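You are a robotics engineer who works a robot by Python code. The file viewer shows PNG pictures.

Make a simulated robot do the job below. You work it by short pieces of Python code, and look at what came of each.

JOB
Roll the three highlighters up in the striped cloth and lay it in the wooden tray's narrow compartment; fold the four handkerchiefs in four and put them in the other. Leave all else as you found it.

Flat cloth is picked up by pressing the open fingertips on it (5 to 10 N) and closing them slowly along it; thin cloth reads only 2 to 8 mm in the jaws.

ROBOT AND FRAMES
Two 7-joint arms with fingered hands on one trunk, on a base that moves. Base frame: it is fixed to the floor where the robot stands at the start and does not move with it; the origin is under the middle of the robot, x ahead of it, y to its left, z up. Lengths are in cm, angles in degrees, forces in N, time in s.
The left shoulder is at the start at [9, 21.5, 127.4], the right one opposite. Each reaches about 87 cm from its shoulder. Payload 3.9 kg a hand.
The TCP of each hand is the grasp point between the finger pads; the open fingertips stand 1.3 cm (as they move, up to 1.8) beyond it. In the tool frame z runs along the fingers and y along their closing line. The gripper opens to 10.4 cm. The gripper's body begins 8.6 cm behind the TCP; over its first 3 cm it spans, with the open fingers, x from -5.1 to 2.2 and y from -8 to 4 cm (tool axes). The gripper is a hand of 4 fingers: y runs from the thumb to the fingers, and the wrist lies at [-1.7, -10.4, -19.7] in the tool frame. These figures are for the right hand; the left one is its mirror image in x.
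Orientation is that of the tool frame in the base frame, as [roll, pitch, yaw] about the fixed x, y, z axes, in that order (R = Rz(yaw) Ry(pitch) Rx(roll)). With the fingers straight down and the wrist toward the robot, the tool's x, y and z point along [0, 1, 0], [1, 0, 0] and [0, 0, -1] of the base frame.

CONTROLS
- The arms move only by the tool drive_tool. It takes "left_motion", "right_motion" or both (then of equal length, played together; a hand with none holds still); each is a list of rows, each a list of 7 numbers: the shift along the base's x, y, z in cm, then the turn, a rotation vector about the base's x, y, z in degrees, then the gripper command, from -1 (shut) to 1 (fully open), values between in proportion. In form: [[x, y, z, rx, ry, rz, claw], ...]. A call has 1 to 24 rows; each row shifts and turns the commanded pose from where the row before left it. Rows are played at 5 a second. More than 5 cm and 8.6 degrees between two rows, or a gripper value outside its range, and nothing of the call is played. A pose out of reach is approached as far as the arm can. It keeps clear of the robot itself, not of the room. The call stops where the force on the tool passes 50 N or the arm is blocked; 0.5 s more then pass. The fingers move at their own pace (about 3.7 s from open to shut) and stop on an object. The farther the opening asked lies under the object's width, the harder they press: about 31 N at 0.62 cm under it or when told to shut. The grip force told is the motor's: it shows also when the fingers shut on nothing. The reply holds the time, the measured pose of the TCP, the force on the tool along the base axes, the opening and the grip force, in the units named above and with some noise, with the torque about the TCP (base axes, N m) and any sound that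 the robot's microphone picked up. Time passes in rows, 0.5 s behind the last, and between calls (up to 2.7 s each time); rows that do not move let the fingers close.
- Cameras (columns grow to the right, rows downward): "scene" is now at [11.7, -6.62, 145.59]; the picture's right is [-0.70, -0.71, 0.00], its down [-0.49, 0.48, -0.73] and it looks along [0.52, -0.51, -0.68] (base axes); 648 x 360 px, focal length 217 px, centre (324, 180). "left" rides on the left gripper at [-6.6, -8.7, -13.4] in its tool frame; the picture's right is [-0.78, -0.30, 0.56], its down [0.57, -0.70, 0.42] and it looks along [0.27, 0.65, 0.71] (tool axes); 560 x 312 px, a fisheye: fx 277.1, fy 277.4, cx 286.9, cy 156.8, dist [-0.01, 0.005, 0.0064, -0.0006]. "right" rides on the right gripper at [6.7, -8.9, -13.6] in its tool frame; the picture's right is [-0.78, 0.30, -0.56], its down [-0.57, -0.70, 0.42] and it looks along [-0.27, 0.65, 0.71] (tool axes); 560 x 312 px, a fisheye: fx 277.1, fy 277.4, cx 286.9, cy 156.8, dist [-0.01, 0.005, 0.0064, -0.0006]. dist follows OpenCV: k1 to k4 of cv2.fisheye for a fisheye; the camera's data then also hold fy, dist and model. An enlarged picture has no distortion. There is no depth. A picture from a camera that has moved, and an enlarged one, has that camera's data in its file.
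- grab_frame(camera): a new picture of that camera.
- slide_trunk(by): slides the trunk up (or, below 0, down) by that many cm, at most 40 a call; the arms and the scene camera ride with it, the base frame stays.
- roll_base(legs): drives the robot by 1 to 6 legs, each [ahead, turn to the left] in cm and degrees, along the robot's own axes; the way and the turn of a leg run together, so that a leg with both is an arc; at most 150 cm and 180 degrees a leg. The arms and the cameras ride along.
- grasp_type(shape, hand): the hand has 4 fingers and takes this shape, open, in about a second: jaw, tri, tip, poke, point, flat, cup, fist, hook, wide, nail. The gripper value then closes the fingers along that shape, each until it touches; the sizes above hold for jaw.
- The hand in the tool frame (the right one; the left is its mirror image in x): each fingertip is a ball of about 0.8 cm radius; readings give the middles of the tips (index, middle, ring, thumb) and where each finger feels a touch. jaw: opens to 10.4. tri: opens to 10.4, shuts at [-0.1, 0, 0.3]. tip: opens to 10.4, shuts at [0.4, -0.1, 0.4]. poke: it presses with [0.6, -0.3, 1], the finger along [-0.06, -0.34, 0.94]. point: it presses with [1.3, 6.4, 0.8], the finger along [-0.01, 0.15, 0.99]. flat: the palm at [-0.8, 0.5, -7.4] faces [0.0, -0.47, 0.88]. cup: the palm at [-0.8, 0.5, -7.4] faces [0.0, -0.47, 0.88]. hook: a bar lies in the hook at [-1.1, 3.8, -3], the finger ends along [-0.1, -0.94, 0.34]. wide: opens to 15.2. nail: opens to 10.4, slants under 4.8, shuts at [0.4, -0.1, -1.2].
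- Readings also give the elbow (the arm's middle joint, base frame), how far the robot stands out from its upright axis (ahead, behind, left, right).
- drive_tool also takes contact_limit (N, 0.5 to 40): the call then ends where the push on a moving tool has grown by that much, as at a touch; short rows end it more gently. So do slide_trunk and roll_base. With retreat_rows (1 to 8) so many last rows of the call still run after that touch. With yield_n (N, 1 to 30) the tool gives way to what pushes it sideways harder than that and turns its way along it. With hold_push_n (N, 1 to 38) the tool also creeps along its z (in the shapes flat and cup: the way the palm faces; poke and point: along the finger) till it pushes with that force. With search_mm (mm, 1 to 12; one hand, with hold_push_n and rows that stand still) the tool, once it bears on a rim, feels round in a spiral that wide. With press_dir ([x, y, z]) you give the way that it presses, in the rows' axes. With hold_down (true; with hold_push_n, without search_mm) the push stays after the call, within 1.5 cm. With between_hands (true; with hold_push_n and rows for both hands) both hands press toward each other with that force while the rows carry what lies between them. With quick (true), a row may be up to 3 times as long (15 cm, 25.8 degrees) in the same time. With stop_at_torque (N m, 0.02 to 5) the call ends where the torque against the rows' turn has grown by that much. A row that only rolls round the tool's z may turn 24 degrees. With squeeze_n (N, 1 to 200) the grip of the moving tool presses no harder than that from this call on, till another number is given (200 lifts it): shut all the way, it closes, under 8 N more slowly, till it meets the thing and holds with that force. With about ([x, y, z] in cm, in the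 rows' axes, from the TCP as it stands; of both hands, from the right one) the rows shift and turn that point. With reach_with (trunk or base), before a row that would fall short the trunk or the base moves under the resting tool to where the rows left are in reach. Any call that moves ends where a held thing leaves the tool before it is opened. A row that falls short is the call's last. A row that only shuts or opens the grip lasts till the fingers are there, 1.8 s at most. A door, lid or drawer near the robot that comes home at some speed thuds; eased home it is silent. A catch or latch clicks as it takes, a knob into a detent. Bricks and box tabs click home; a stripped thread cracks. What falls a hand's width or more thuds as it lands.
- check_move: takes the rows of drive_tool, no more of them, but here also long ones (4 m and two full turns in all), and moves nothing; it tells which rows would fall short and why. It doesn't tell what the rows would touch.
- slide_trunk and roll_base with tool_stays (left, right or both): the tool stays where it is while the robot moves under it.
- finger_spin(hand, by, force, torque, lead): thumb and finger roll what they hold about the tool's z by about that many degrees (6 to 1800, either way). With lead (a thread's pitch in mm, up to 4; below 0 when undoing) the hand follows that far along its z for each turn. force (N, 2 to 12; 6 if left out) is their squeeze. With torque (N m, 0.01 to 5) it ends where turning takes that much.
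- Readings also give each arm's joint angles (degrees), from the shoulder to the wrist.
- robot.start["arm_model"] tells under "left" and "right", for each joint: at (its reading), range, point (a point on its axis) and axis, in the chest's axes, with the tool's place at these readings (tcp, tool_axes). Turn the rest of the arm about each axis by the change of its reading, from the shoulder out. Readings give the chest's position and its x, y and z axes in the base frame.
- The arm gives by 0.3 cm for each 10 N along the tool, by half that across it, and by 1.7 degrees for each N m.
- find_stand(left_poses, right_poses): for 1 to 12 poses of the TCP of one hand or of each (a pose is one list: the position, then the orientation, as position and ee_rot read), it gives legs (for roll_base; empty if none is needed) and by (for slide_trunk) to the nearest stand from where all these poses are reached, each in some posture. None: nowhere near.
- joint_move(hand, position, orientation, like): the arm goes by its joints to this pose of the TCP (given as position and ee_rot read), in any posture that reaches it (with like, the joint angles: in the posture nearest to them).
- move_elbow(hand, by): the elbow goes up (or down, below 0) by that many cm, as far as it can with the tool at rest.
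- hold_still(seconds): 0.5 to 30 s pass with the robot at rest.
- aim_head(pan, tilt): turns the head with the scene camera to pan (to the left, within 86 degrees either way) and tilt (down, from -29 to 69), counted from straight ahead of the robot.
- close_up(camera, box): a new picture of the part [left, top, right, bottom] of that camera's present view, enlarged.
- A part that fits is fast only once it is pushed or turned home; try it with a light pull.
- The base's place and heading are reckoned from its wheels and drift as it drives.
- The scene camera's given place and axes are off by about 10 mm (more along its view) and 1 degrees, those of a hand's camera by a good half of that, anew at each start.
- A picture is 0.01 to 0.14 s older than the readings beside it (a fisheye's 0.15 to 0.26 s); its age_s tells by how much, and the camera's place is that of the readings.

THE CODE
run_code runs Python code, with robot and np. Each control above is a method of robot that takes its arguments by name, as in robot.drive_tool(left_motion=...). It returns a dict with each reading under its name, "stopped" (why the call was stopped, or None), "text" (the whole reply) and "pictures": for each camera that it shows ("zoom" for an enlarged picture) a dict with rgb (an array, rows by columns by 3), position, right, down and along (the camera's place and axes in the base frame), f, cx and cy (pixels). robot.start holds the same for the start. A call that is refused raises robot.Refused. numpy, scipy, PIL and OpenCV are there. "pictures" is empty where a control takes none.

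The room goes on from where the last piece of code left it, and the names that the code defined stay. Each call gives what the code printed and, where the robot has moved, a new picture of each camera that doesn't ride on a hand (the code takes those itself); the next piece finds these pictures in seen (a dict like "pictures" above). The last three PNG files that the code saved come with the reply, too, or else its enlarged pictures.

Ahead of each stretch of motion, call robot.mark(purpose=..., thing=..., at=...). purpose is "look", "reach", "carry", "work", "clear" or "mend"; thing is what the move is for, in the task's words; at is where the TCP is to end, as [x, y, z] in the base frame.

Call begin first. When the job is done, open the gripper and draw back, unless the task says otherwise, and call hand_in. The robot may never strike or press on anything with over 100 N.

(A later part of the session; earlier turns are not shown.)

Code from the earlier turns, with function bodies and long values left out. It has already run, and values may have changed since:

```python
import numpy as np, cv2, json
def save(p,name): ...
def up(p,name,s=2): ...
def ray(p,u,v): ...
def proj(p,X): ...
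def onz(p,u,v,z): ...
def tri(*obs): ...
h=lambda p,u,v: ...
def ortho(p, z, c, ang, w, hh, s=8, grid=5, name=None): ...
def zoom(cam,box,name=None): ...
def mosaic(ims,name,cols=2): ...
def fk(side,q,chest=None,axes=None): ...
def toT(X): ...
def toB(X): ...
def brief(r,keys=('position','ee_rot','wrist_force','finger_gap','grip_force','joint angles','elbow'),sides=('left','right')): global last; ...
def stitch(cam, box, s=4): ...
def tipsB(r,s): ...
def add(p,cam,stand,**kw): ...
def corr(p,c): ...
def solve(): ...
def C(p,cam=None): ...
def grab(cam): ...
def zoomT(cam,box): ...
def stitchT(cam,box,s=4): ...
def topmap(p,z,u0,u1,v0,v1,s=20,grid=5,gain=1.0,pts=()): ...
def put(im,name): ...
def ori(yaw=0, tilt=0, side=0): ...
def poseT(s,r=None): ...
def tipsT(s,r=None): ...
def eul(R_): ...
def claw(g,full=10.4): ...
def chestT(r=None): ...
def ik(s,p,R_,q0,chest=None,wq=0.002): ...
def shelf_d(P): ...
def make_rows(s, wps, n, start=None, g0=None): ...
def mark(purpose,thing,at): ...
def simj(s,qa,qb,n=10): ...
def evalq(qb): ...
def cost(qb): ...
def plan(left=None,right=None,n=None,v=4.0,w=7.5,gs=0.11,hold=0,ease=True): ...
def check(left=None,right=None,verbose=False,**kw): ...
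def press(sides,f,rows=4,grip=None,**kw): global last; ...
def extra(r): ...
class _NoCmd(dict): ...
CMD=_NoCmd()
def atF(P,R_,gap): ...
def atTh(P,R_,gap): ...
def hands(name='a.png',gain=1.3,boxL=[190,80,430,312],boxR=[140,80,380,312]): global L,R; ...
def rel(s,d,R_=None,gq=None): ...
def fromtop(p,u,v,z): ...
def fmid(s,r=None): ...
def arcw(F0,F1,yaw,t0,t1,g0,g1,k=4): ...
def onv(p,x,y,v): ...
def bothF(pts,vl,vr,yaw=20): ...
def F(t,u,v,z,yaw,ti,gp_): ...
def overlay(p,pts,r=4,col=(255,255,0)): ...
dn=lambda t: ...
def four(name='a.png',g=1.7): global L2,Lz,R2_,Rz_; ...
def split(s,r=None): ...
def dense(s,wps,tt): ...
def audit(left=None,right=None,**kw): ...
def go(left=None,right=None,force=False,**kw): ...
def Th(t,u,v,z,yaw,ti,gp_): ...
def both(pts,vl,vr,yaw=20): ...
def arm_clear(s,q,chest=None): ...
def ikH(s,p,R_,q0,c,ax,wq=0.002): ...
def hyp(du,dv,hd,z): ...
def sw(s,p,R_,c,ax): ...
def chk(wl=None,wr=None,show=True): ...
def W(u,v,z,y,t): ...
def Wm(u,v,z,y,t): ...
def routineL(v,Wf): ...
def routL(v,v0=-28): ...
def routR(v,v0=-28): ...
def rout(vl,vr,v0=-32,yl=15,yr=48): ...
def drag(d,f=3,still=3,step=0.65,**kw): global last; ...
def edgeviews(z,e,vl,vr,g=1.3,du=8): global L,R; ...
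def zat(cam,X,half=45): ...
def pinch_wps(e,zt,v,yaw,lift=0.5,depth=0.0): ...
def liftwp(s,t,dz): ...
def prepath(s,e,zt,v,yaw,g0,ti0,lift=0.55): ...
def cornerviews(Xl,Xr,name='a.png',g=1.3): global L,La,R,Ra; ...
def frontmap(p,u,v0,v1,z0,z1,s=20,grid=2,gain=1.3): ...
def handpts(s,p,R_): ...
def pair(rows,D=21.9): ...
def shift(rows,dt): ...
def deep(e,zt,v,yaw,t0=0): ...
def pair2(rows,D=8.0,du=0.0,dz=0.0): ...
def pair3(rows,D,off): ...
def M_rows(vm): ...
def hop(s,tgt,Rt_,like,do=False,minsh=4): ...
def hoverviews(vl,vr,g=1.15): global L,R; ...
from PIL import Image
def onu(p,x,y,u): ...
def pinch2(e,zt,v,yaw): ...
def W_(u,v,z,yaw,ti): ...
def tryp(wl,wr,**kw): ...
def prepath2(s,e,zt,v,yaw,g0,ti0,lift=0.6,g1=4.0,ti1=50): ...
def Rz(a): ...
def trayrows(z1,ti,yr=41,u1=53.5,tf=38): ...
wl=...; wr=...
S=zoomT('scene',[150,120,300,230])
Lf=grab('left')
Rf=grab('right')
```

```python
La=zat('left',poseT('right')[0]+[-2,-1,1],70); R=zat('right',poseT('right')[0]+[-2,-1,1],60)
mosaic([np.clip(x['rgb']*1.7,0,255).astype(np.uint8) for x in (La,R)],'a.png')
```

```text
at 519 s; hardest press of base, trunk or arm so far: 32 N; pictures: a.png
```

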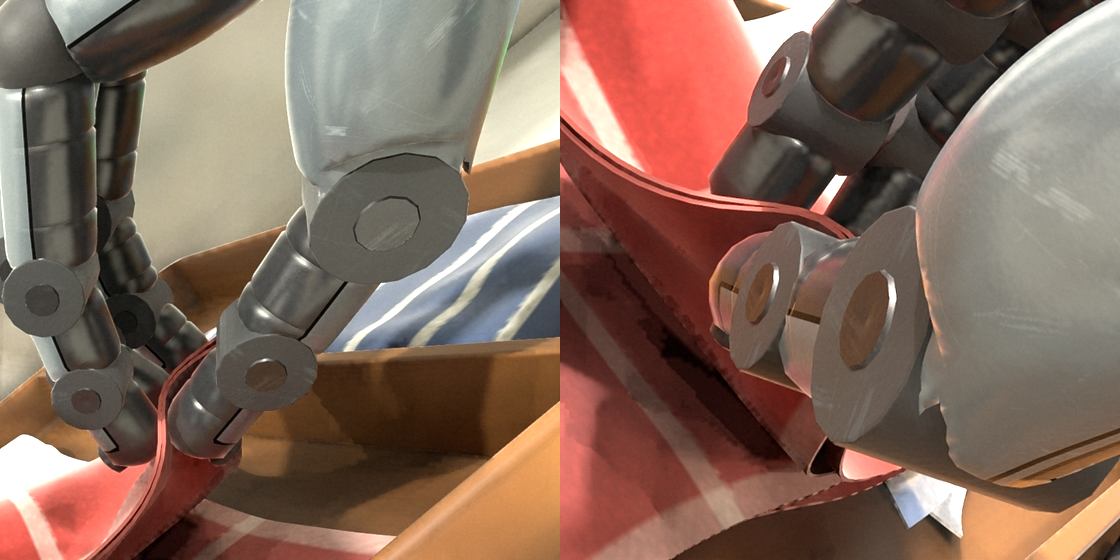

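```python
p,R_=poseT('right')
for nm,a,b in [('knee',(388,223),(308,320)),('j1',(266,375),(203,290))]:
    X,res=tri((La,*a),(R,*b)); print(nm,X.round(1),res,'tool',(R_.T@(X-p)).round(2), 'radius',np.linalg.norm(X-La['position'])*(78 if nm=='knee' else 50)/La['f'])
print((R_.T@(tipsT('right')[3]-p)).round(2))
```

```text
knee [60.5 19.7 81.7] [0.2, 0.2] tool [ 1.58 -3.4  -4.7 ] radius 1.6649558465496266
j1 [63.1 21.5 79.9] [0.24, 0.24] tool [ 1.22 -1.92 -1.48] radius 1.167841908906901
[ 0.13 -0.72  0.09]
at 519 s; hardest press of base, trunk or arm so far: 32 N; pictures: none, as the robot has not moved
```

```python
wl=[(1,[64.9,31.0,78.8],ori(-18,31),None),(2,[64.3,31.1,77.4],ori(-18,28),None)]
wr=[(1,[64.5,22.5,78.8],ori(41,31),None),(2,[63.8,22.6,77.3],ori(41,28),None)]
mark('work','red handkerchief',[64.3,31.1,77.4])
r=go(wl,wr,v=0.9,w=3)
S=zoomT('scene',[150,120,300,230]); Lf=grab('left'); Rf=grab('right')
Ra=zat('right',poseT('left')[0],70); La=zat('left',poseT('right')[0],70)
mosaic([np.clip(x['rgb']*1.5,0,255).astype(np.uint8) for x in (Ra,La,Lf,Rf)],'a.png')
mosaic([topmap(S,75.2,54,84,14,40,s=22,grid=2,gain=1.6)],'c.png',1)
```

```text
left rows 5 / 5 err [ 0.01 -0.04 -0.03] rot err [ 0.13 -0.25 -0.09]
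right rows 5 / 5 err [ 0.09 -0.03 -0.01] rot err [-0.16 -0.27 -0.09]
t 520.9 stopped: None | base [0.05, -10.4, -22.0] chest [0.17, -10.36, 111.83]
  left T [64.31 31.06 77.37] F [-0.63 -0.04  0.5 ] gap 0.0 grip 15.1 rot [151.8, -0.2, 49.9] elbowT [14.15 38.94 99.71] q [2.0, 67.6, -26.9, 84.6, -23.7, 11.3, 86.0]
  right T [63.89 22.57 77.29] F [ 0.37  0.15 -0.2 ] gap 0.52 grip 15.5 rot [151.9, 0.3, 108.9] elbowT [ 37.31 -20.5  101.29] q [72.5, -5.4, -100.0, 46.6, -6.8, -26.2, 106.4]
  >> ["left joints allow a turn about the tool's z of: [300.0, -180.0]", "right joints allow a turn about the tool's z of: [20.0, -40.0]", 'hardest press of base, trunk or arm so far: 32 N', 'stops so far: 1']
at 521 s; hardest press of base, trunk or arm so far: 32 N; pictures: scene, a.png, c.png
```

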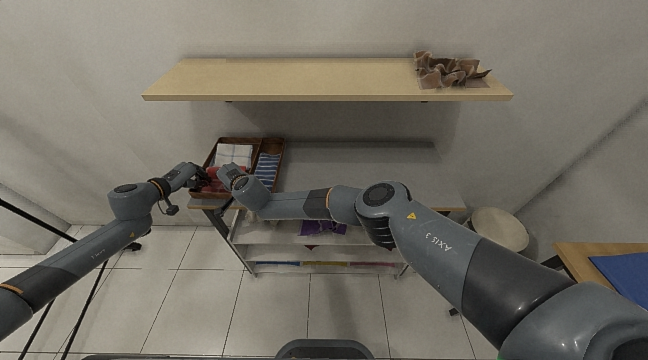

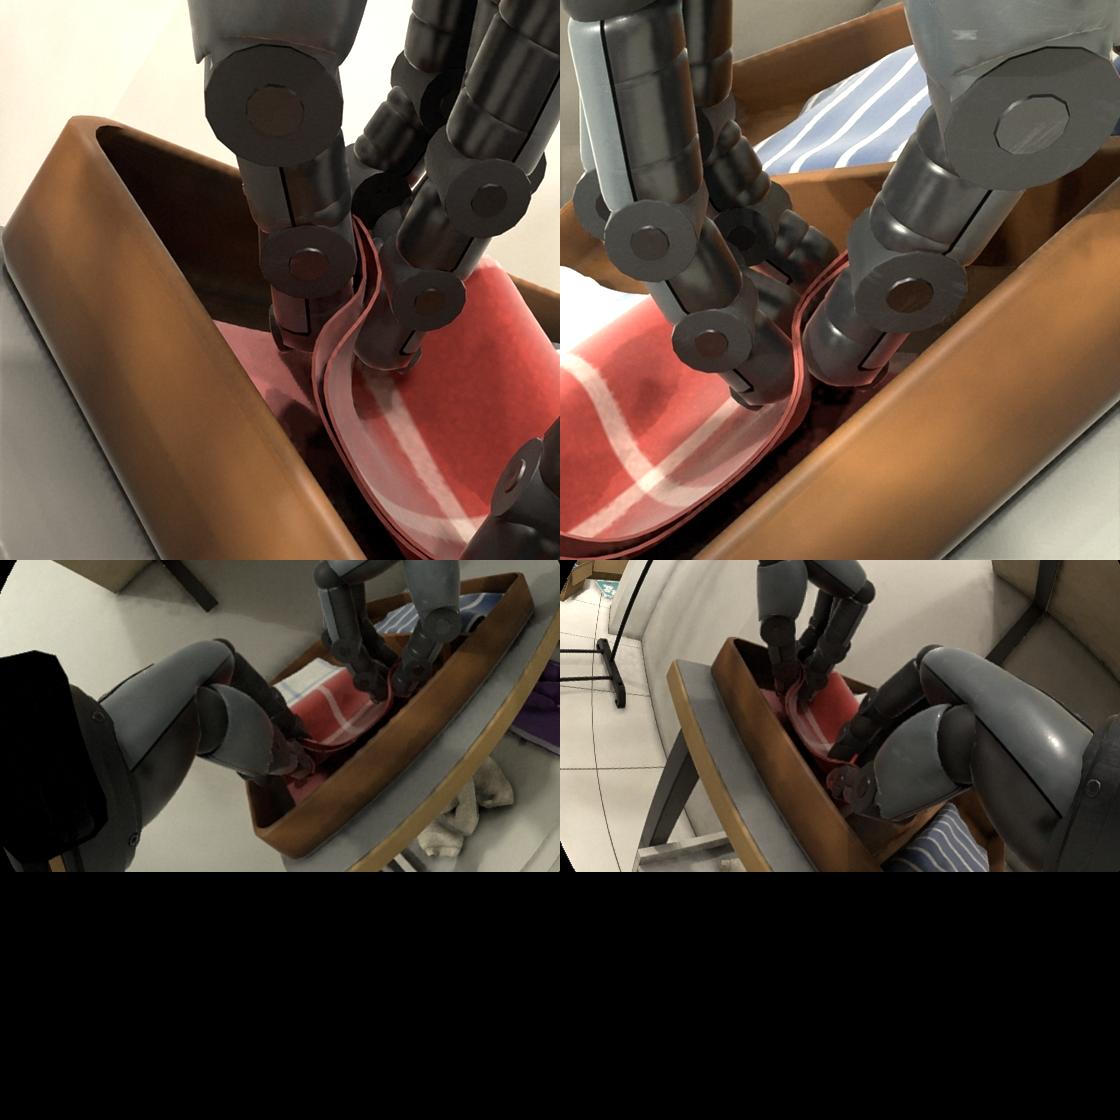

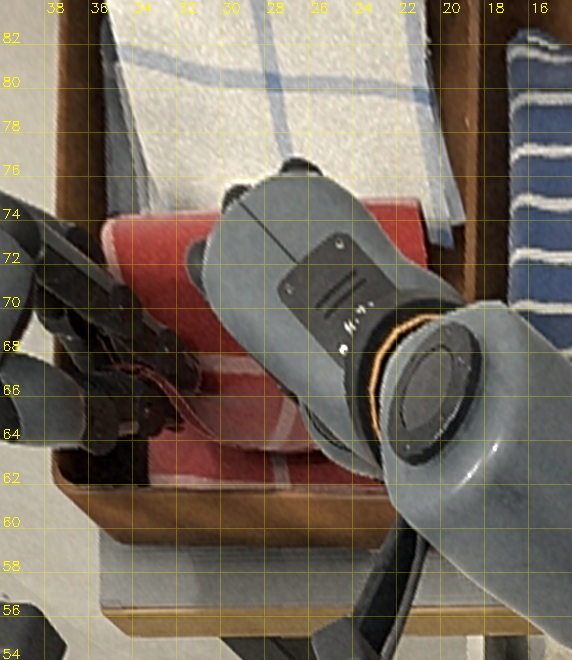

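```python
mark('clear','red handkerchief',[58,32,87])
tl=tipsT('left')[3]; tr=tipsT('right')[3]
wl=[Th(1,tl[0]-.25,tl[1],tl[2]+.25,-18,28,2.0),Th(2,tl[0]-1.3,tl[1]+.4,tl[2]+1.7,-18,28,3.0),Th(3,tl[0]-3.0,tl[1]+.9,tl[2]+4.2,-18,28,3.4),(4,[57,33,88],ori(-18,30),claw(3.6))]
wr=[Th(1,tr[0]-.25,tr[1]-.1,tr[2]+.25,41,28,2.0),Th(2,tr[0]-1.2,tr[1]-.6,tr[2]+1.7,41,28,3.0),Th(3,tr[0]-2.7,tr[1]-1.6,tr[2]+4.2,41,28,3.4),(4,[57,12,88],ori(39,30),claw(3.6))]
r=go(wl,wr,v=2.0,gs=0.1)
S=zoomT('scene',[175,125,295,210]); Lf=zoomT('left',[230,60,480,312]); Rf=zoomT('right',[60,40,330,312])
Image.fromarray(np.clip(S['rgb']*1.3,0,255).astype(np.uint8)).save('b.png')
mosaic([np.clip(x['rgb']*1.5,0,255).astype(np.uint8) for x in (Lf,Rf)],'a.png')
mosaic([topmap(p,75.4,56,90,14,38,s=16,grid=2,gain=1.6) for p in (S,Lf,Rf)],'c.png',3)
```

```text
left rows 15 / 15 err [-0.04  0.01  0.1 ] rot err [0.03 0.1  0.31]
right rows 15 / 15 err [ 0.02 -0.02  0.03] rot err [ 0.   -0.    0.21]
t 524.4 stopped: None | base [0.05, -10.4, -22.0] chest [0.14, -10.4, 111.65]
  left T [56.96 33.01 88.1 ] F [-0.43 -0.28  0.4 ] gap 3.51 grip 0.0 rot [150.1, 0.0, 50.3] elbowT [  5.81  41.17 107.79] q [-30.7, 81.0, 4.4, 104.9, -18.8, 11.6, 91.3]
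  right T [57.02 11.98 88.03] F [ 0.87  0.24 -0.4 ] gap 3.44 grip 0.1 rot [150.0, 0.0, 107.2] elbowT [ 41.69 -34.83 108.69] q [79.9, 27.2, -97.3, 102.0, -2.1, -49.9, 102.5]
  >> ["left joints allow a turn about the tool's z of: [310.0, -160.0]", "right joints allow a turn about the tool's z of: [110.0, -170.0]", 'hardest press of base, trunk or arm so far: 32 N', 'stops so far: 1']
at 524 s; hardest press of base, trunk or arm so far: 32 N; pictures: scene, b.png, a.png, c.png
```

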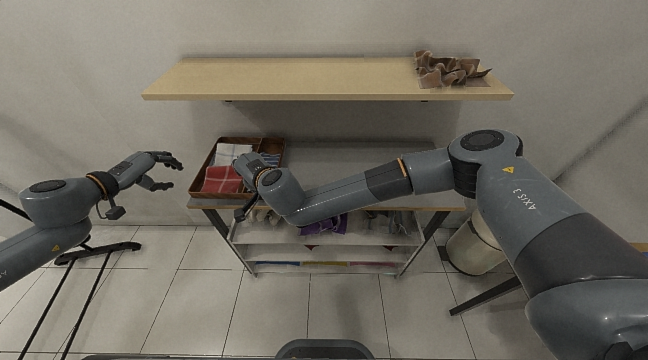

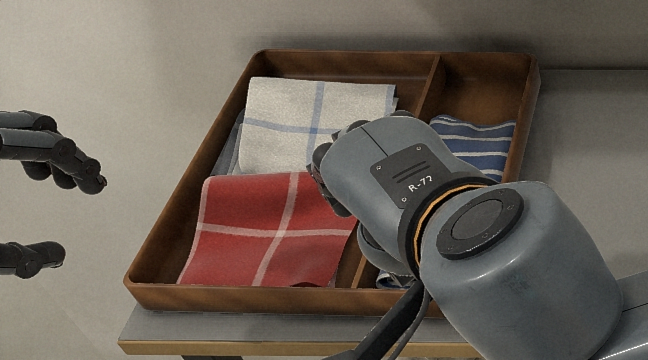

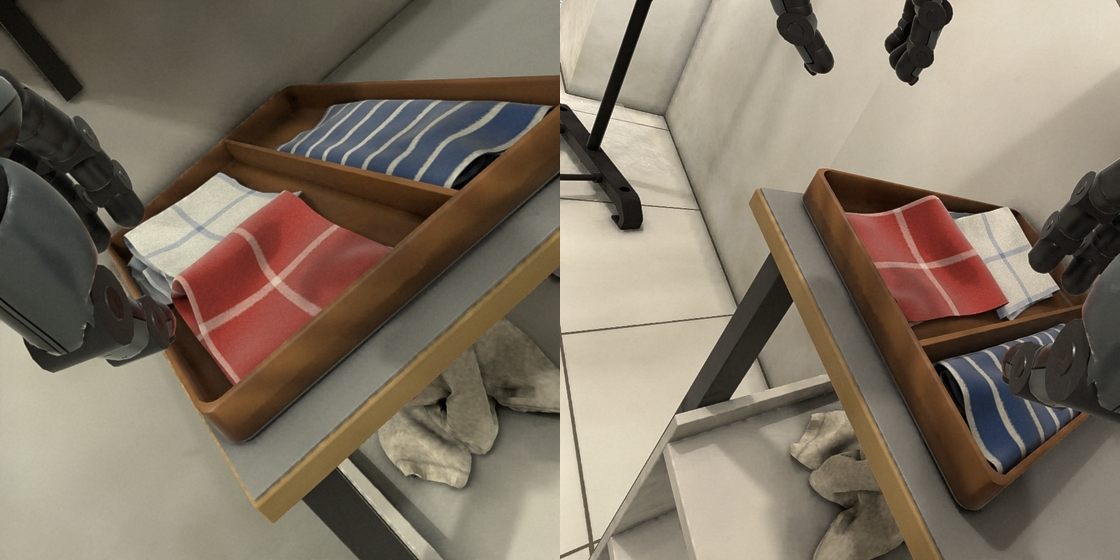

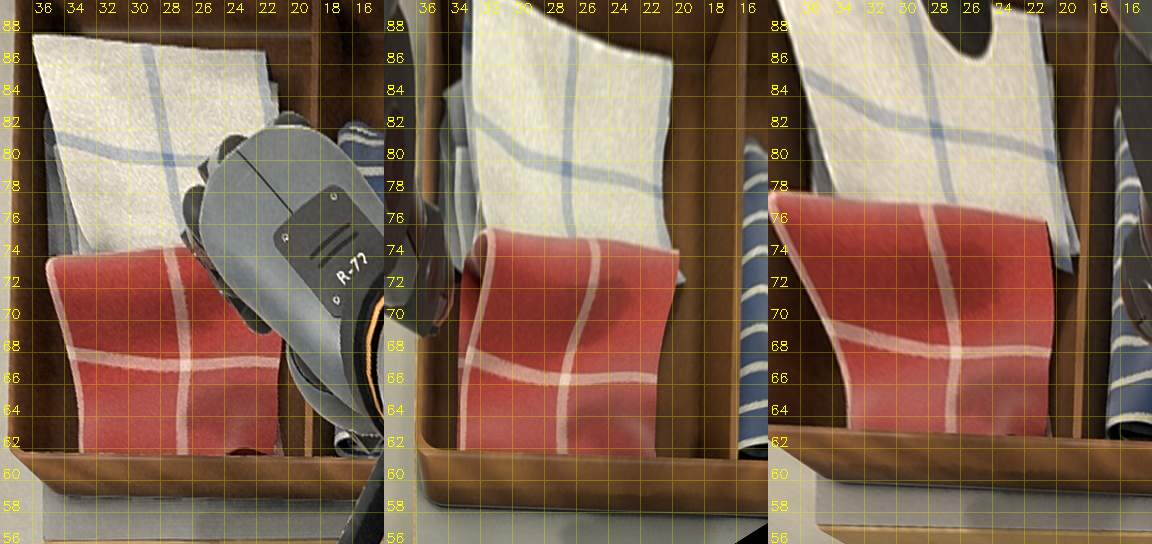

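```python
mark('reach','brown handkerchief',[69,-34,111])
r=robot.move_elbow(hand='left',by=-13); brief(r,sides=['left']); CMD.clear(); extra(r)
Ls={'a':[(1,[56,14,96],ori(-18,36),claw(4.5)),(2,[57,-6,106],ori(-18,32),claw(5.5)),(3,[61,-22,113],ori(-18,20),claw(6.5)),F(4,72.3,-35.3,112.2,-18,15,7)],
    'b':[(1,[57,14,94],ori(-20,42),claw(4.5)),(2,[57,-6,104],ori(-20,42),claw(5.5)),(3,[61,-22,113],ori(-18,24),claw(6.5)),F(4,72.3,-35.3,112.2,-18,15,7)]}
Rs={'a':[(1,[56,-8,95],ori(32,32),claw(4.5)),(2,[57,-28,105],ori(24,28),claw(5.5)),(3,[61,-42,113],ori(20,20),claw(6.5)),F(4,72.6,-49,112.5,18,15,7)],
    'b':[(1,[56,-8,93],ori(30,40),claw(4.5)),(2,[57,-28,103],ori(20,40),claw(5.5)),(3,[61,-42,113],ori(18,24),claw(6.5)),F(4,72.6,-49,112.5,18,15,7)]}
ONSHELF=False
for k in 'ab': print(k); tryp(Ls[k],Rs[k],v=4,w=7)
```

```text
t 526.1 stopped: None | base [0.05, -10.4, -22.0] chest [0.16, -10.38, 111.81]
  left T [57.01 33.06 88.08] F [-0.82 -0.11  0.5 ] gap 3.51 grip 0.0 rot [149.9, 0.1, 50.2] elbowT [ 5.96 35.95 94.9 ] q [-17.2, 51.5, 19.5, 97.9, -80.8, 38.8, 130.1]
  >> ['hardest press of base, trunk or arm so far: 32 N', 'stops so far: 1']
a
['left hand would fall short: row 11, 12, 13, 14, 15, 16, 17, 18, 19, 20, 21 (row 11: joint 5, 7 at its end (1 is at the shoulder); short by 1.1 cm and 1.0 degrees; another posture of the arm reaches the last pose; with reach_with the robot looks for a place from which the rows are in reach)']
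b
['left hand would fall short: row 12, 13, 14, 15, 16, 17, 18, 19, 20, 21 (row 12: joint 5, 7 at its end (1 is at the shoulder); short by 2.1 cm and 1.0 degrees; another posture of the arm reaches the last pose; with reach_with the robot looks for a place from which the rows are in reach)']
at 526 s; hardest press of base, trunk or arm so far: 32 N; pictures: scene
```

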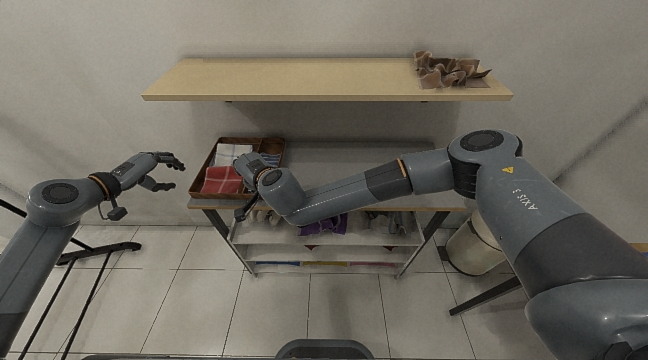

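```python
for tgt,yw,ti,like in [([54,-4,100],-22,42,[45,50,-55,130,-10,-60,75]),([52,-6,98],-15,40,[45,35,-55,130,-10,-70,75]),([53,5,104],-18,30,[30,50,-25,140,30,-75,45]),([52,29,107],-18,18,[-12,67,41,132,82,-70,8]),([52,14,106],-10,20,[20,45,5,140,55,-90,35]),([54,-14,102],-15,40,[55,25,-55,120,-5,-80,75])]:
    print(tgt,end=' '); hop('left',tgt,ori(yw,ti),like)
tryp(None,Rs['a'],v=4,w=7); tryp(None,Rs['b'],v=4,w=7)
```

```text
[54, -4, 100] left q [ -3.   2. -32. 143. -10. -61.   7.] e 0.05 shelf 4.7 max u 62 min z 88 v -4..33
[52, -6, 98] left q [ 20.  44. -53. 143. -23. -71.  64.] e 0.00 shelf 1.4 max u 63 min z 88 v -6..33
[53, 5, 104] left q [ 19. -22.  -7. 143.  -9. -98. -17.] e 1.58 shelf 1.7 max u 64 min z 88 v 5..33
[52, 29, 107] left q [-13.  67.  41. 132.  82. -70.   8.] e 0.00 shelf 4.6 max u 60 min z 88 v 29..45
[52, 14, 106] left q [  37.  -22.   14.  142.  -14. -114.  -25.] e 0.86 shelf 2.0 max u 63 min z 88 v 14..40
[54, -14, 102] left q [ 46.  36. -63. 134. -15. -85.  72.] e 0.00 shelf -1.0 max u 67 min z 88 v -14..33
OK
OK
at 526 s; hardest press of base, trunk or arm so far: 32 N; pictures: scene
```

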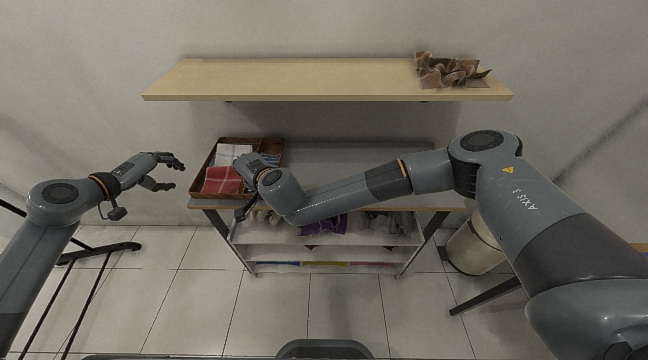

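```python
mark('reach','brown handkerchief',[68.5,-50,112])
r=go(None,Rs['b'],v=4,w=7)
for tgt,yw,ti,like in [([54,-4,89],-20,40,[35,45,-70,125,-35,-70,95]),([54,-14,90],-12,40,[50,25,-75,110,-20,-90,95]),([53,-22,92],-5,38,[55,12,-75,105,-15,-100,90])]:
    print(tgt,end=' '); hop('left',tgt,ori(yw,ti),like)
R=zoomT('right',[90,20,390,312])
mosaic([np.clip(R['rgb']*1.4,0,255).astype(np.uint8),topmap(R,107.3,62,82,-56,-36,s=32,grid=1,gain=1.5)],'a.png')
```

```text
right rows 20 / 20 err [-0.05 -0.09 -0.11] rot err [ 0.25  0.19 -0.19]
t 531.5 stopped: None | base [0.05, -10.4, -22.0] chest [0.15, -10.4, 111.8]
  right T [ 68.45 -50.43 111.68] F [ 0.13  0.48 -0.3 ] gap 7.03 grip 0.0 rot [165.1, -0.3, 85.8] elbowT [ 20.63 -49.48 132.59] q [-25.9, 144.7, -3.8, 81.8, 20.6, 34.7, 112.6]
  >> ["right joints allow a turn about the tool's z of: [20.0, -40.0]", 'hardest press of base, trunk or arm so far: 32 N', 'stops so far: 1']
[54, -4, 89] left q [ 30.  65. -70. 133. -35. -53.  96.] e 0.00 shelf 4.0 max u 63 min z 88 v -4..33
[54, -14, 90] left q [ 47.  40. -82. 124. -28. -81.  93.] e 0.00 shelf 0.6 max u 67 min z 88 v -14..33
[53, -22, 92] left q [ 53.  18. -82. 112. -22. -97.  90.] e 0.00 shelf -1.5 max u 70 min z 88 v -22..33
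at 532 s; hardest press of base, trunk or arm so far: 32 N; pictures: scene, a.png
```

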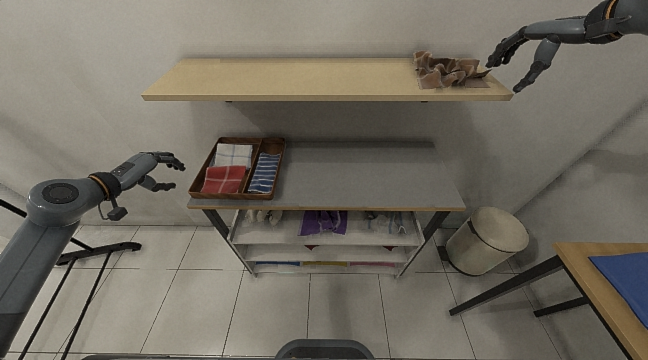

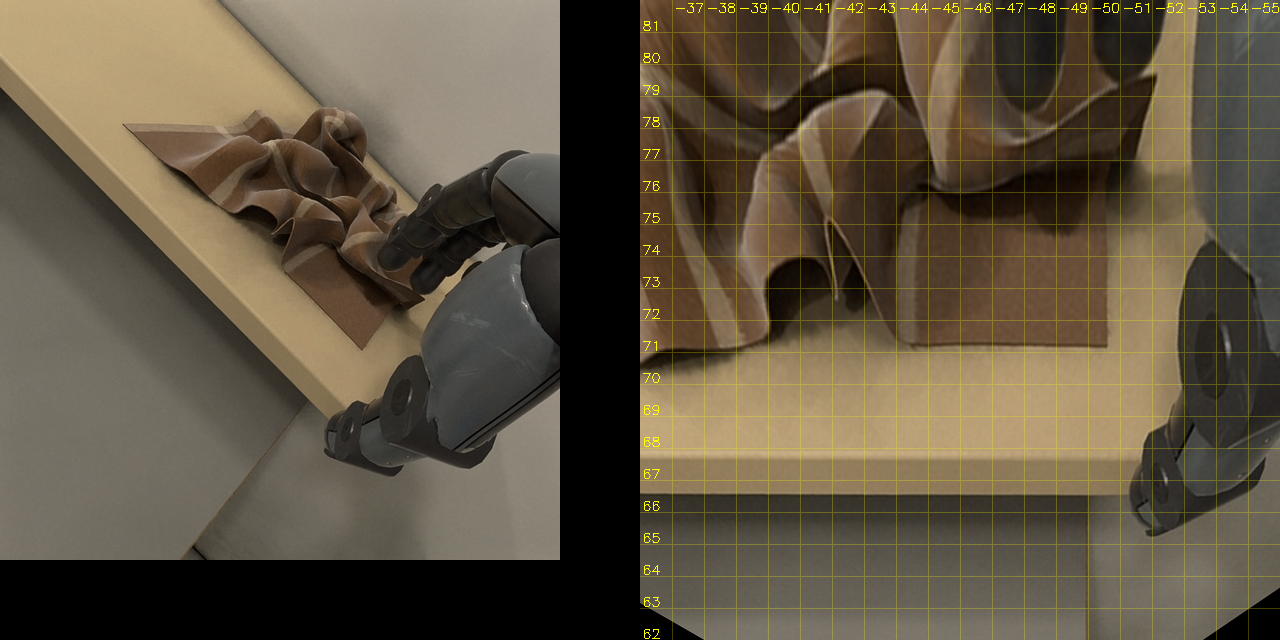

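```python
ONSHELF=True
chainR=[F(1,73.5,-48.2,108.2,18,15,7),F(2,68.2,-50,108.2,18,15,7),F(3,68.8,-50,108.7,18,50,4),Th(4,66.2,-51,107.6,18,42,0),(5,[61.8,-50,132],ori(20,46),None)]
tryp(None,chainR,v=2,w=5)
def swivel(s,p,R_,q0,n=40,dq=None):
    pass
c,ax=chestT(); q=np.array(last['right_joint angles'])
# postures along the elbow swivel (own IK), at the hover pose and at the pinch pose
for nm,(p,R_) in {'hover':poseT('right'),'pinch':(np.array([66.5,-51,107]),ori(18,50))}.items():
    print(nm); q=np.array(last['right_joint angles'])
    for q2 in (145,130,115,100,85,70):
        q_=q.copy(); 
        for _ in range(6):
            q_[1]=q2; q_,e=ik('right',p,R_,q_)
        q=q_; print('  ',q.round(0),'e %.2f'%e,fk('right',q,c,ax)[2][3].round(0))
```

```text
OK
hover
   [-26. 145.  -4.  82.  21.  35. 112.] e 0.00 [ 21. -49. 133.]
   [-29. 139.   5.  79.   6.  35. 122.] e 0.00 [ 20. -52. 131.]
   [-37. 132.  20.  74. -12.  38. 132.] e 0.00 [ 20. -54. 128.]
   [-48. 128.  38.  71. -24.  40. 139.] e 0.00 [ 20. -55. 126.]
   [-59. 126.  53.  69. -33.  43. 143.] e 0.00 [ 20. -56. 125.]
   [ 41.  72.  -1.  72. -96.  74. 160.] e 0.00 [ 26. -57. 109.]
pinch
   [-13.  87.   6. 106.  22.   7.  63.] e 0.00 [ 11. -61. 110.]
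   [-15.  88.   7. 108.  37.   5.  49.] e 0.00 [ 11. -61. 111.]
   [-16.  89.   9. 109.  46.   5.  41.] e 0.00 [ 11. -61. 111.]
   [-17.  90.   9. 110.  50.   4.  38.] e 0.00 [ 11. -61. 112.]
   [-16.  89.   9. 110.  48.   4.  40.] e 0.00 [ 11. -61. 112.]
   [-16.  89.   8. 109.  42.   5.  45.] e 0.00 [ 11. -61. 111.]
at 532 s; hardest press of base, trunk or arm so far: 32 N; pictures: scene
```

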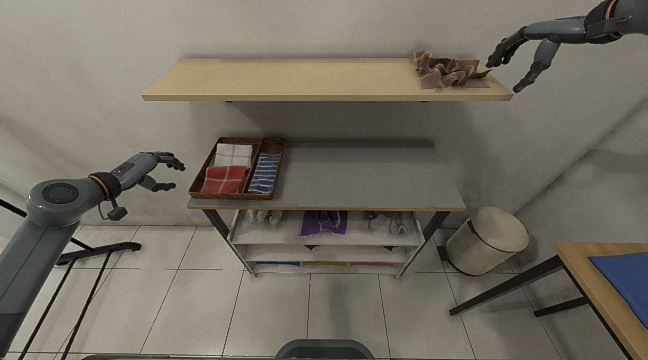

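```python
mark('reach','brown handkerchief',[69,-34,111])
hop('left',[52,-3,87.5],ori(-20,40),[28,60,-68,130,-35,-58,93],do=True)
ONSHELF=False
wlA=[(1,[55,-16,98],ori(-18,36),claw(4.8)),(2,[59,-27,111.5],ori(-18,24),claw(6.3)),F(3,72.3,-35.3,112.2,-18,15,7)]
tryp(wlA,None,v=4,w=7)
```

```text
left q [ 23.  66. -68. 134. -40. -52.  97.] e 0.00 shelf 5.8 max u 62 min z 88 v -3..33
t 534.4 stopped: None | base [0.05, -10.4, -22.0] chest [0.14, -10.41, 111.79]
  left T [52.02 -3.02 87.45] F [-0.69 -0.17  0.4 ] gap 3.51 grip 0.1 rot [140.1, 0.0, 48.1] elbowT [ 21.49  37.6  100.61] q [25.6, 67.2, -70.2, 133.7, -40.1, -52.8, 98.5]
  >> ['hardest press of base, trunk or arm so far: 32 N', 'stops so far: 1']
OK
at 534 s; hardest press of base, trunk or arm so far: 32 N; pictures: scene
```

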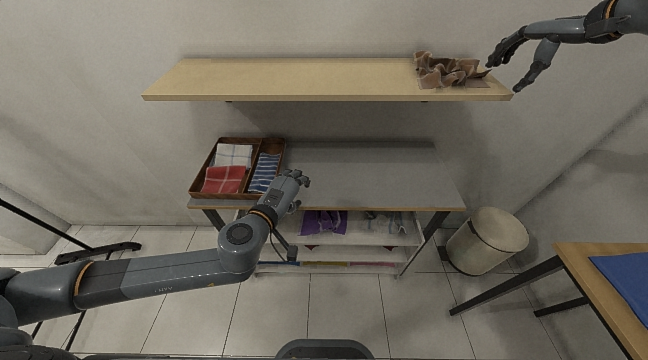

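```python
r=go(wlA,None,v=4,w=7)
ONSHELF=True
print(tipsT('left').round(2).tolist(),tipsT('right').round(2).tolist())
hoverviews(-34,-50,g=1.5)
```

```text
left rows 13 / 13 err [-0.08  0.03  0.08] rot err [-0.03 -0.1  -0.29]
t 537.4 stopped: None | base [0.05, -10.4, -22.0] chest [0.14, -10.43, 111.69]
  left T [ 68.12 -33.94 111.57] F [-0.61 -0.36  0.  ] gap 6.92 grip 0.2 rot [164.9, 0.0, 49.7] elbowT [ 40.21   2.23 115.59] q [96.1, 3.9, -57.0, 64.1, 40.6, -76.3, 59.4]
  >> ["left joints allow a turn about the tool's z of: [70.0, -20.0]", 'hardest press of base, trunk or arm so far: 32 N', 'stops so far: 1']
[[71.72, -36.33, 112.3], [72.44, -34.16, 112.31], [73.01, -32.17, 112.68], [64.16, -32.67, 110.17]] [[72.17, -48.11, 112.43], [72.9, -50.18, 112.41], [73.32, -52.23, 112.71], [64.53, -51.65, 110.39]]
at 537 s; hardest press of base, trunk or arm so far: 32 N; pictures: scene, a.png, b.png
```

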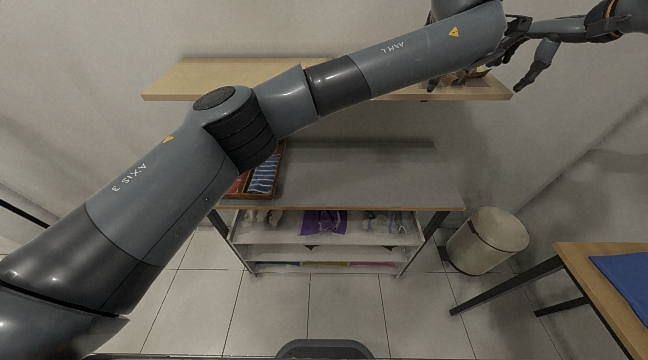

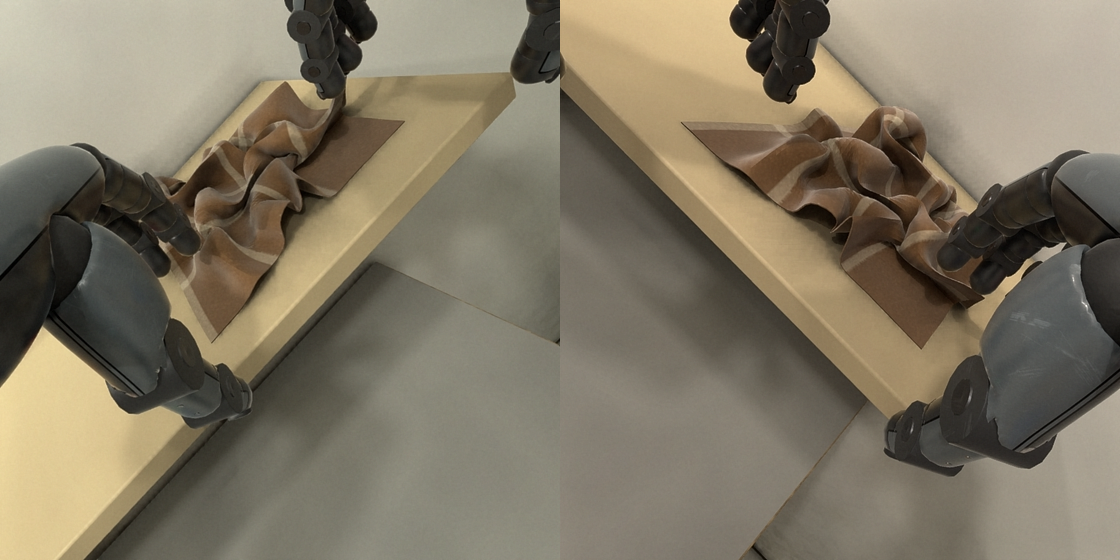

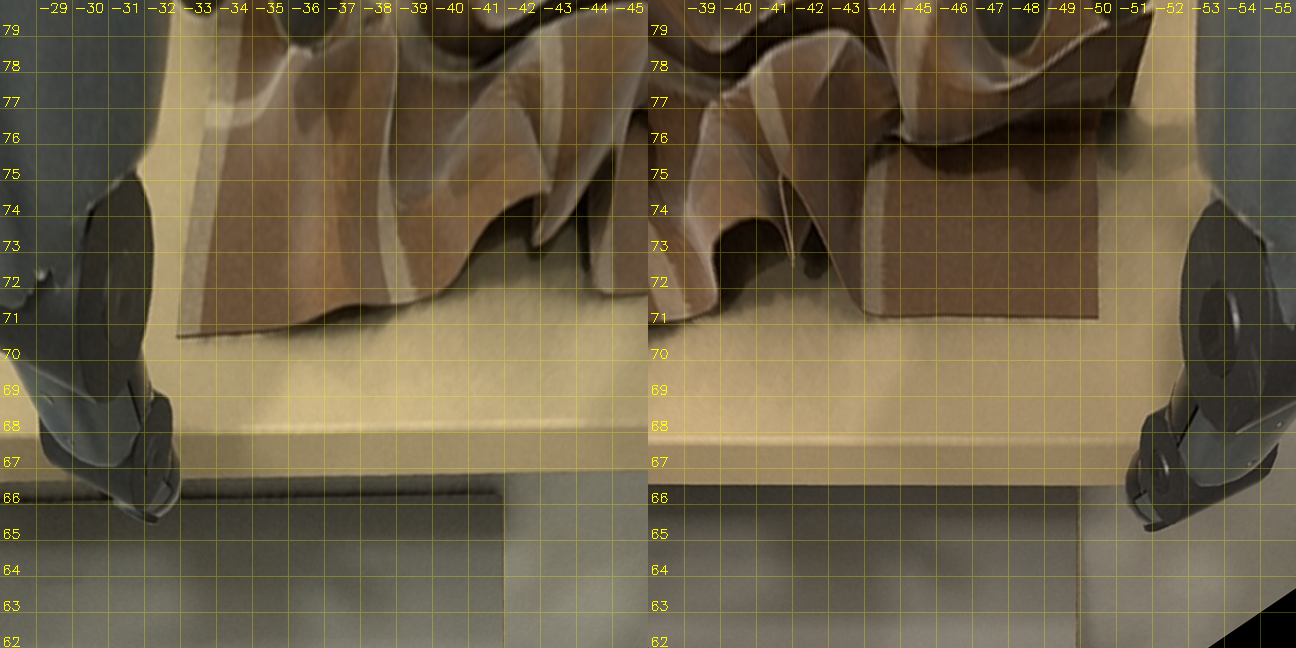

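```python
mark('reach','brown handkerchief',[69,-34,107.7])
wl=[F(1,72.6,-35.2,109.6,-18,15,6.9),F(1.7,72.95,-35.2,108.5,-18,15,6.9)]
wr=[F(1,72.1,-48.2,109.3,18,15,7),F(1.3,72.6,-48.2,108.75,18,15,7),F(1.7,73.55,-48.2,108.6,18,15,7)]
r=go(wl,wr,v=1.2)
print(tipsT('left').round(2).tolist(),tipsT('right').round(2).tolist())
mark('work','brown handkerchief',[64.5,-28.7,107.3])
r=drag({'left':[-4.4,5.3],'right':[-5.1,0]},still=4)
hoverviews(-29,-50,g=1.5)
```

```text
left rows 6 / 6 err [ 0.04 -0.04 -0.02] rot err [-0.09 -0.29  0.21]
right rows 6 / 6 err [-0.03  0.08  0.08] rot err [-0.25  0.13  0.41]
t 539.6 stopped: None | base [0.05, -10.4, -22.0] chest [0.13, -10.41, 111.81]
  left T [ 68.93 -33.92 107.78] F [-0.07  0.19  0.4 ] gap 6.96 grip 0.1 rot [164.7, 0.0, 50.2] elbowT [ 40.36   2.61 113.59] q [92.3, 3.5, -59.6, 64.4, 37.5, -73.6, 61.4]
  right T [ 69.42 -49.45 107.97] F [ 0.37  0.15 -0.2 ] gap 7.03 grip 0.1 rot [165.2, 0.2, 86.4] elbowT [ 21.46 -51.51 130.22] q [-34.4, 139.6, 7.1, 81.2, 11.7, 30.1, 115.5]
  >> ["left joints allow a turn about the tool's z of: [70.0, -30.0]", "right joints allow a turn about the tool's z of: [20.0, -40.0]", 'hardest press of base, trunk or arm so far: 32 N', 'stops so far: 1']
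[[72.56, -36.28, 108.53], [73.25, -34.1, 108.54], [73.81, -32.11, 108.91], [64.97, -32.69, 106.36]] [[73.09, -47.1, 108.7], [73.84, -49.17, 108.7], [74.28, -51.21, 109.02], [65.48, -50.75, 106.69]]
t 543.3 stopped: None | base [0.05, -10.4, -22.0] chest [0.09, -10.36, 111.81]
  left T [ 64.49 -28.53 107.29] F [-0.87 -0.78  3.4 ] gap 6.85 grip 0.0 rot [164.7, 0.3, 50.2] elbowT [ 41.69   9.21 110.6 ] q [83.1, 14.3, -57.6, 88.5, 33.9, -83.3, 65.4]
  right T [ 64.34 -49.43 107.43] F [1.48 0.6  2.7 ] gap 6.96 grip 0.2 rot [164.4, 0.4, 86.2] elbowT [ 16.23 -53.73 130.19] q [-12.1, 132.5, -9.8, 94.9, 1.7, 26.0, 118.8]
  >> ['hardest press of base, trunk or arm so far: 32 N', 'stops so far: 1']
  tips left [[68.11, -30.88, 108.04], [68.7, -28.75, 108.0], [69.36, -26.7, 108.4], [60.51, -27.25, 105.89]]
  tips right [[68.01, -47.08, 108.18], [68.52, -49.19, 108.33], [69.18, -51.21, 108.55], [60.42, -50.71, 106.09]]
at 543 s; hardest press of base, trunk or arm so far: 32 N; pictures: scene, a.png, b.png
```

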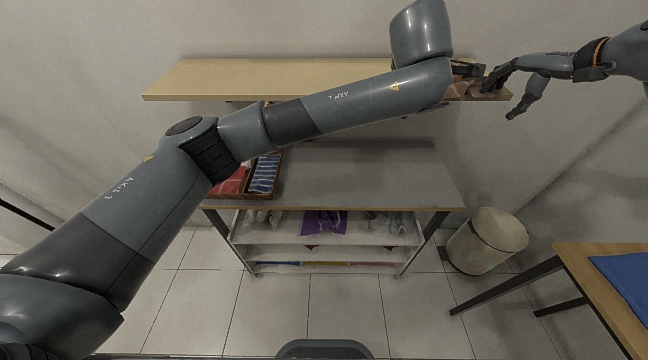

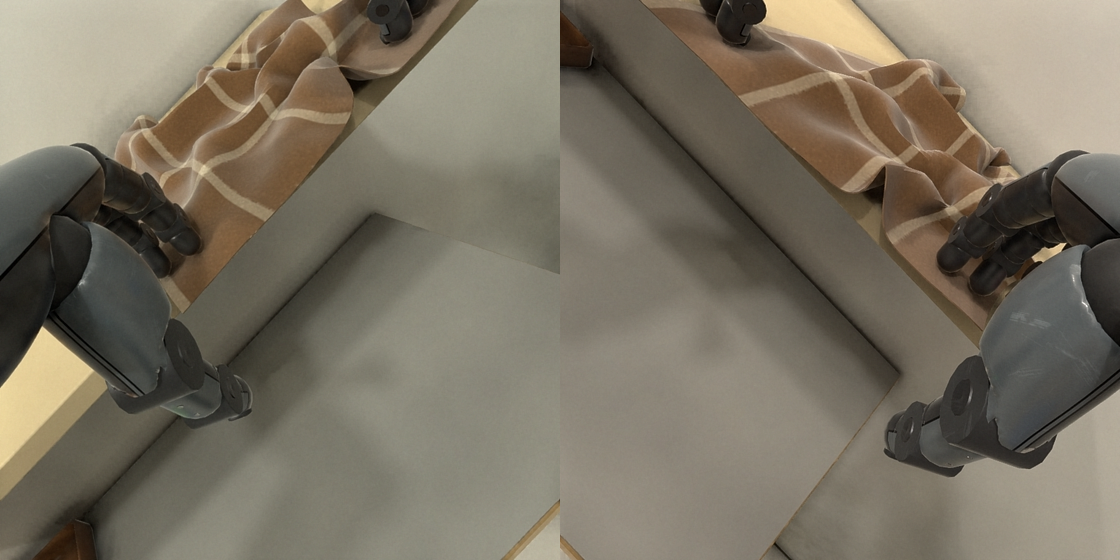

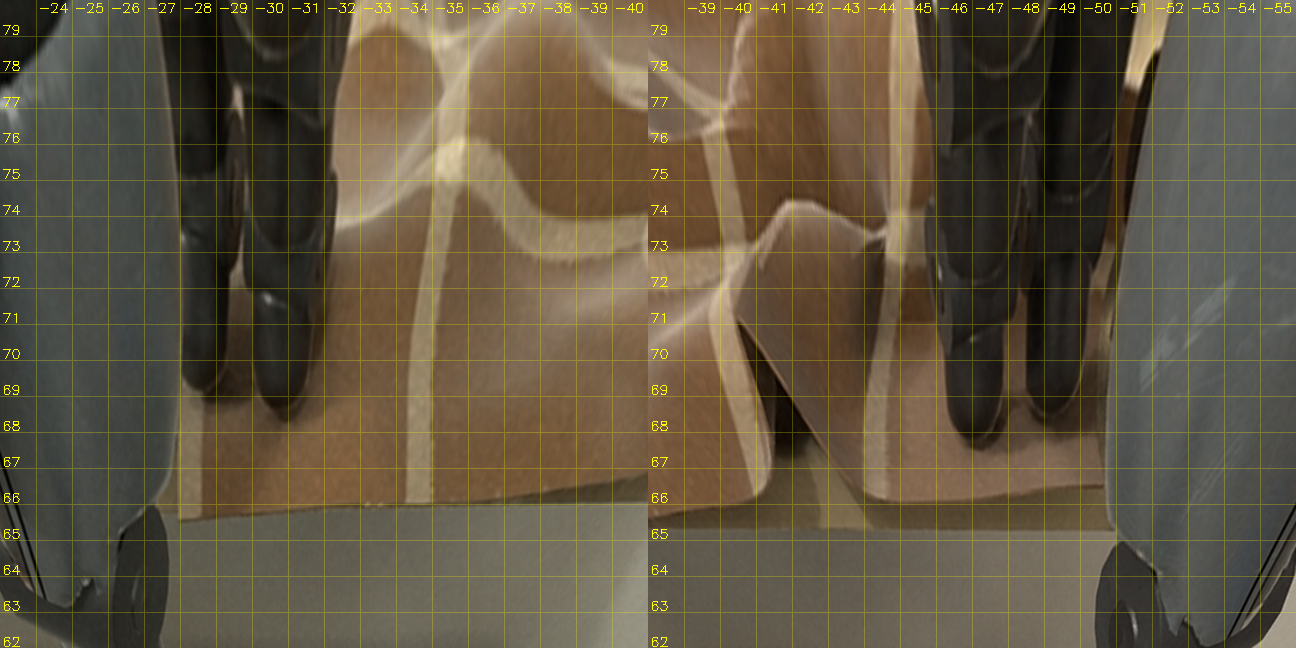

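```python
La=zat('left',[66.5,-48,107.3],30); R=zat('right',[66.5,-48,107.3],55)
mosaic([np.clip(x['rgb']*1.7,0,255).astype(np.uint8) for x in (La,R)],'a.png')
mosaic([topmap(La,107.1,62,74,-54,-42,s=50,grid=1,gain=1.6),topmap(R,107.3,62,74,-54,-42,s=50,grid=1,gain=1.6)],'b.png')
```

```text
at 543 s; hardest press of base, trunk or arm so far: 32 N; pictures: a.png, b.png
```

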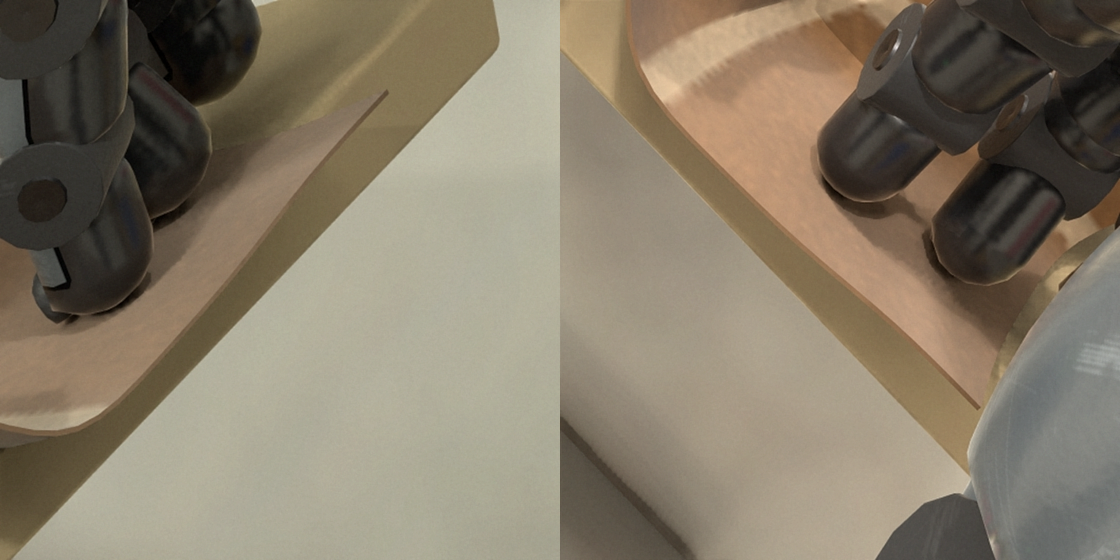

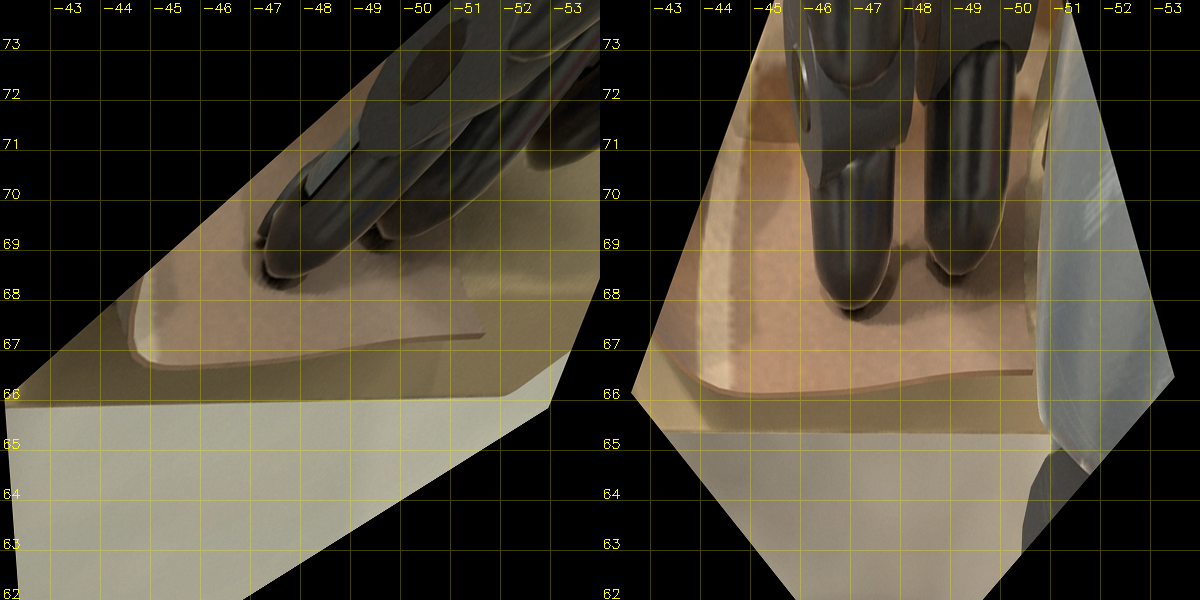

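```python
mark('reach','brown handkerchief',[66.8,-29.7,106.7])
r=go(prepath2('left',67.65,107.1,-29.3,-20,6.9,15,g1=3.4,ti1=48),prepath2('right',67.55,107.3,-49.2,18,6.9,15,g1=3.2,ti1=47),n=9)
print(tipsT('left').round(2).tolist(),tipsT('right').round(2).tolist())
Xl=np.array([66.2,-29,106.6]); Xr=np.array([66.2,-49.3,106.9])
cornerviews(Xl,Xr,g=1.5)
```

```text
left rows 9 / 9 err [-0.   -0.09 -0.18] rot err [0.38 0.18 0.31]
right rows 9 / 9 err [-0.02 -0.1  -0.28] rot err [-0.03  0.73  0.01]
t 546.9 stopped: None | base [0.05, -10.4, -22.0] chest [0.15, -10.42, 111.83]
  left T [ 66.95 -29.86 106.71] F [-0.87 -0.24  0.3 ] gap 3.63 grip 8.5 rot [132.3, -0.3, 48.3] elbowT [ 40.93  12.45 105.5 ] q [73.3, 18.1, -70.0, 92.3, -8.8, -66.1, 84.8]
  right T [ 66.85 -48.88 106.92] F [ 0.15  0.17 -0.5 ] gap 3.37 grip 0.1 rot [133.7, -0.2, 86.0] elbowT [ 14.09 -57.29 125.58] q [1.3, 120.0, -16.8, 115.2, 106.1, 18.3, 6.5]
  >> ["left joints allow a turn about the tool's z of: [110.0, -70.0]", "right joints allow a turn about the tool's z of: [0.0, 0.0]", 'hardest press of base, trunk or arm so far: 32 N', 'stops so far: 1']
[[68.58, -31.35, 108.39], [69.36, -29.59, 108.45], [69.61, -27.43, 108.6], [65.6, -29.32, 104.64]] [[68.44, -47.43, 108.37], [69.09, -49.27, 108.43], [69.53, -51.37, 108.59], [65.51, -49.4, 105.02]]
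at 547 s; hardest press of base, trunk or arm so far: 32 N; pictures: scene, a.png
```

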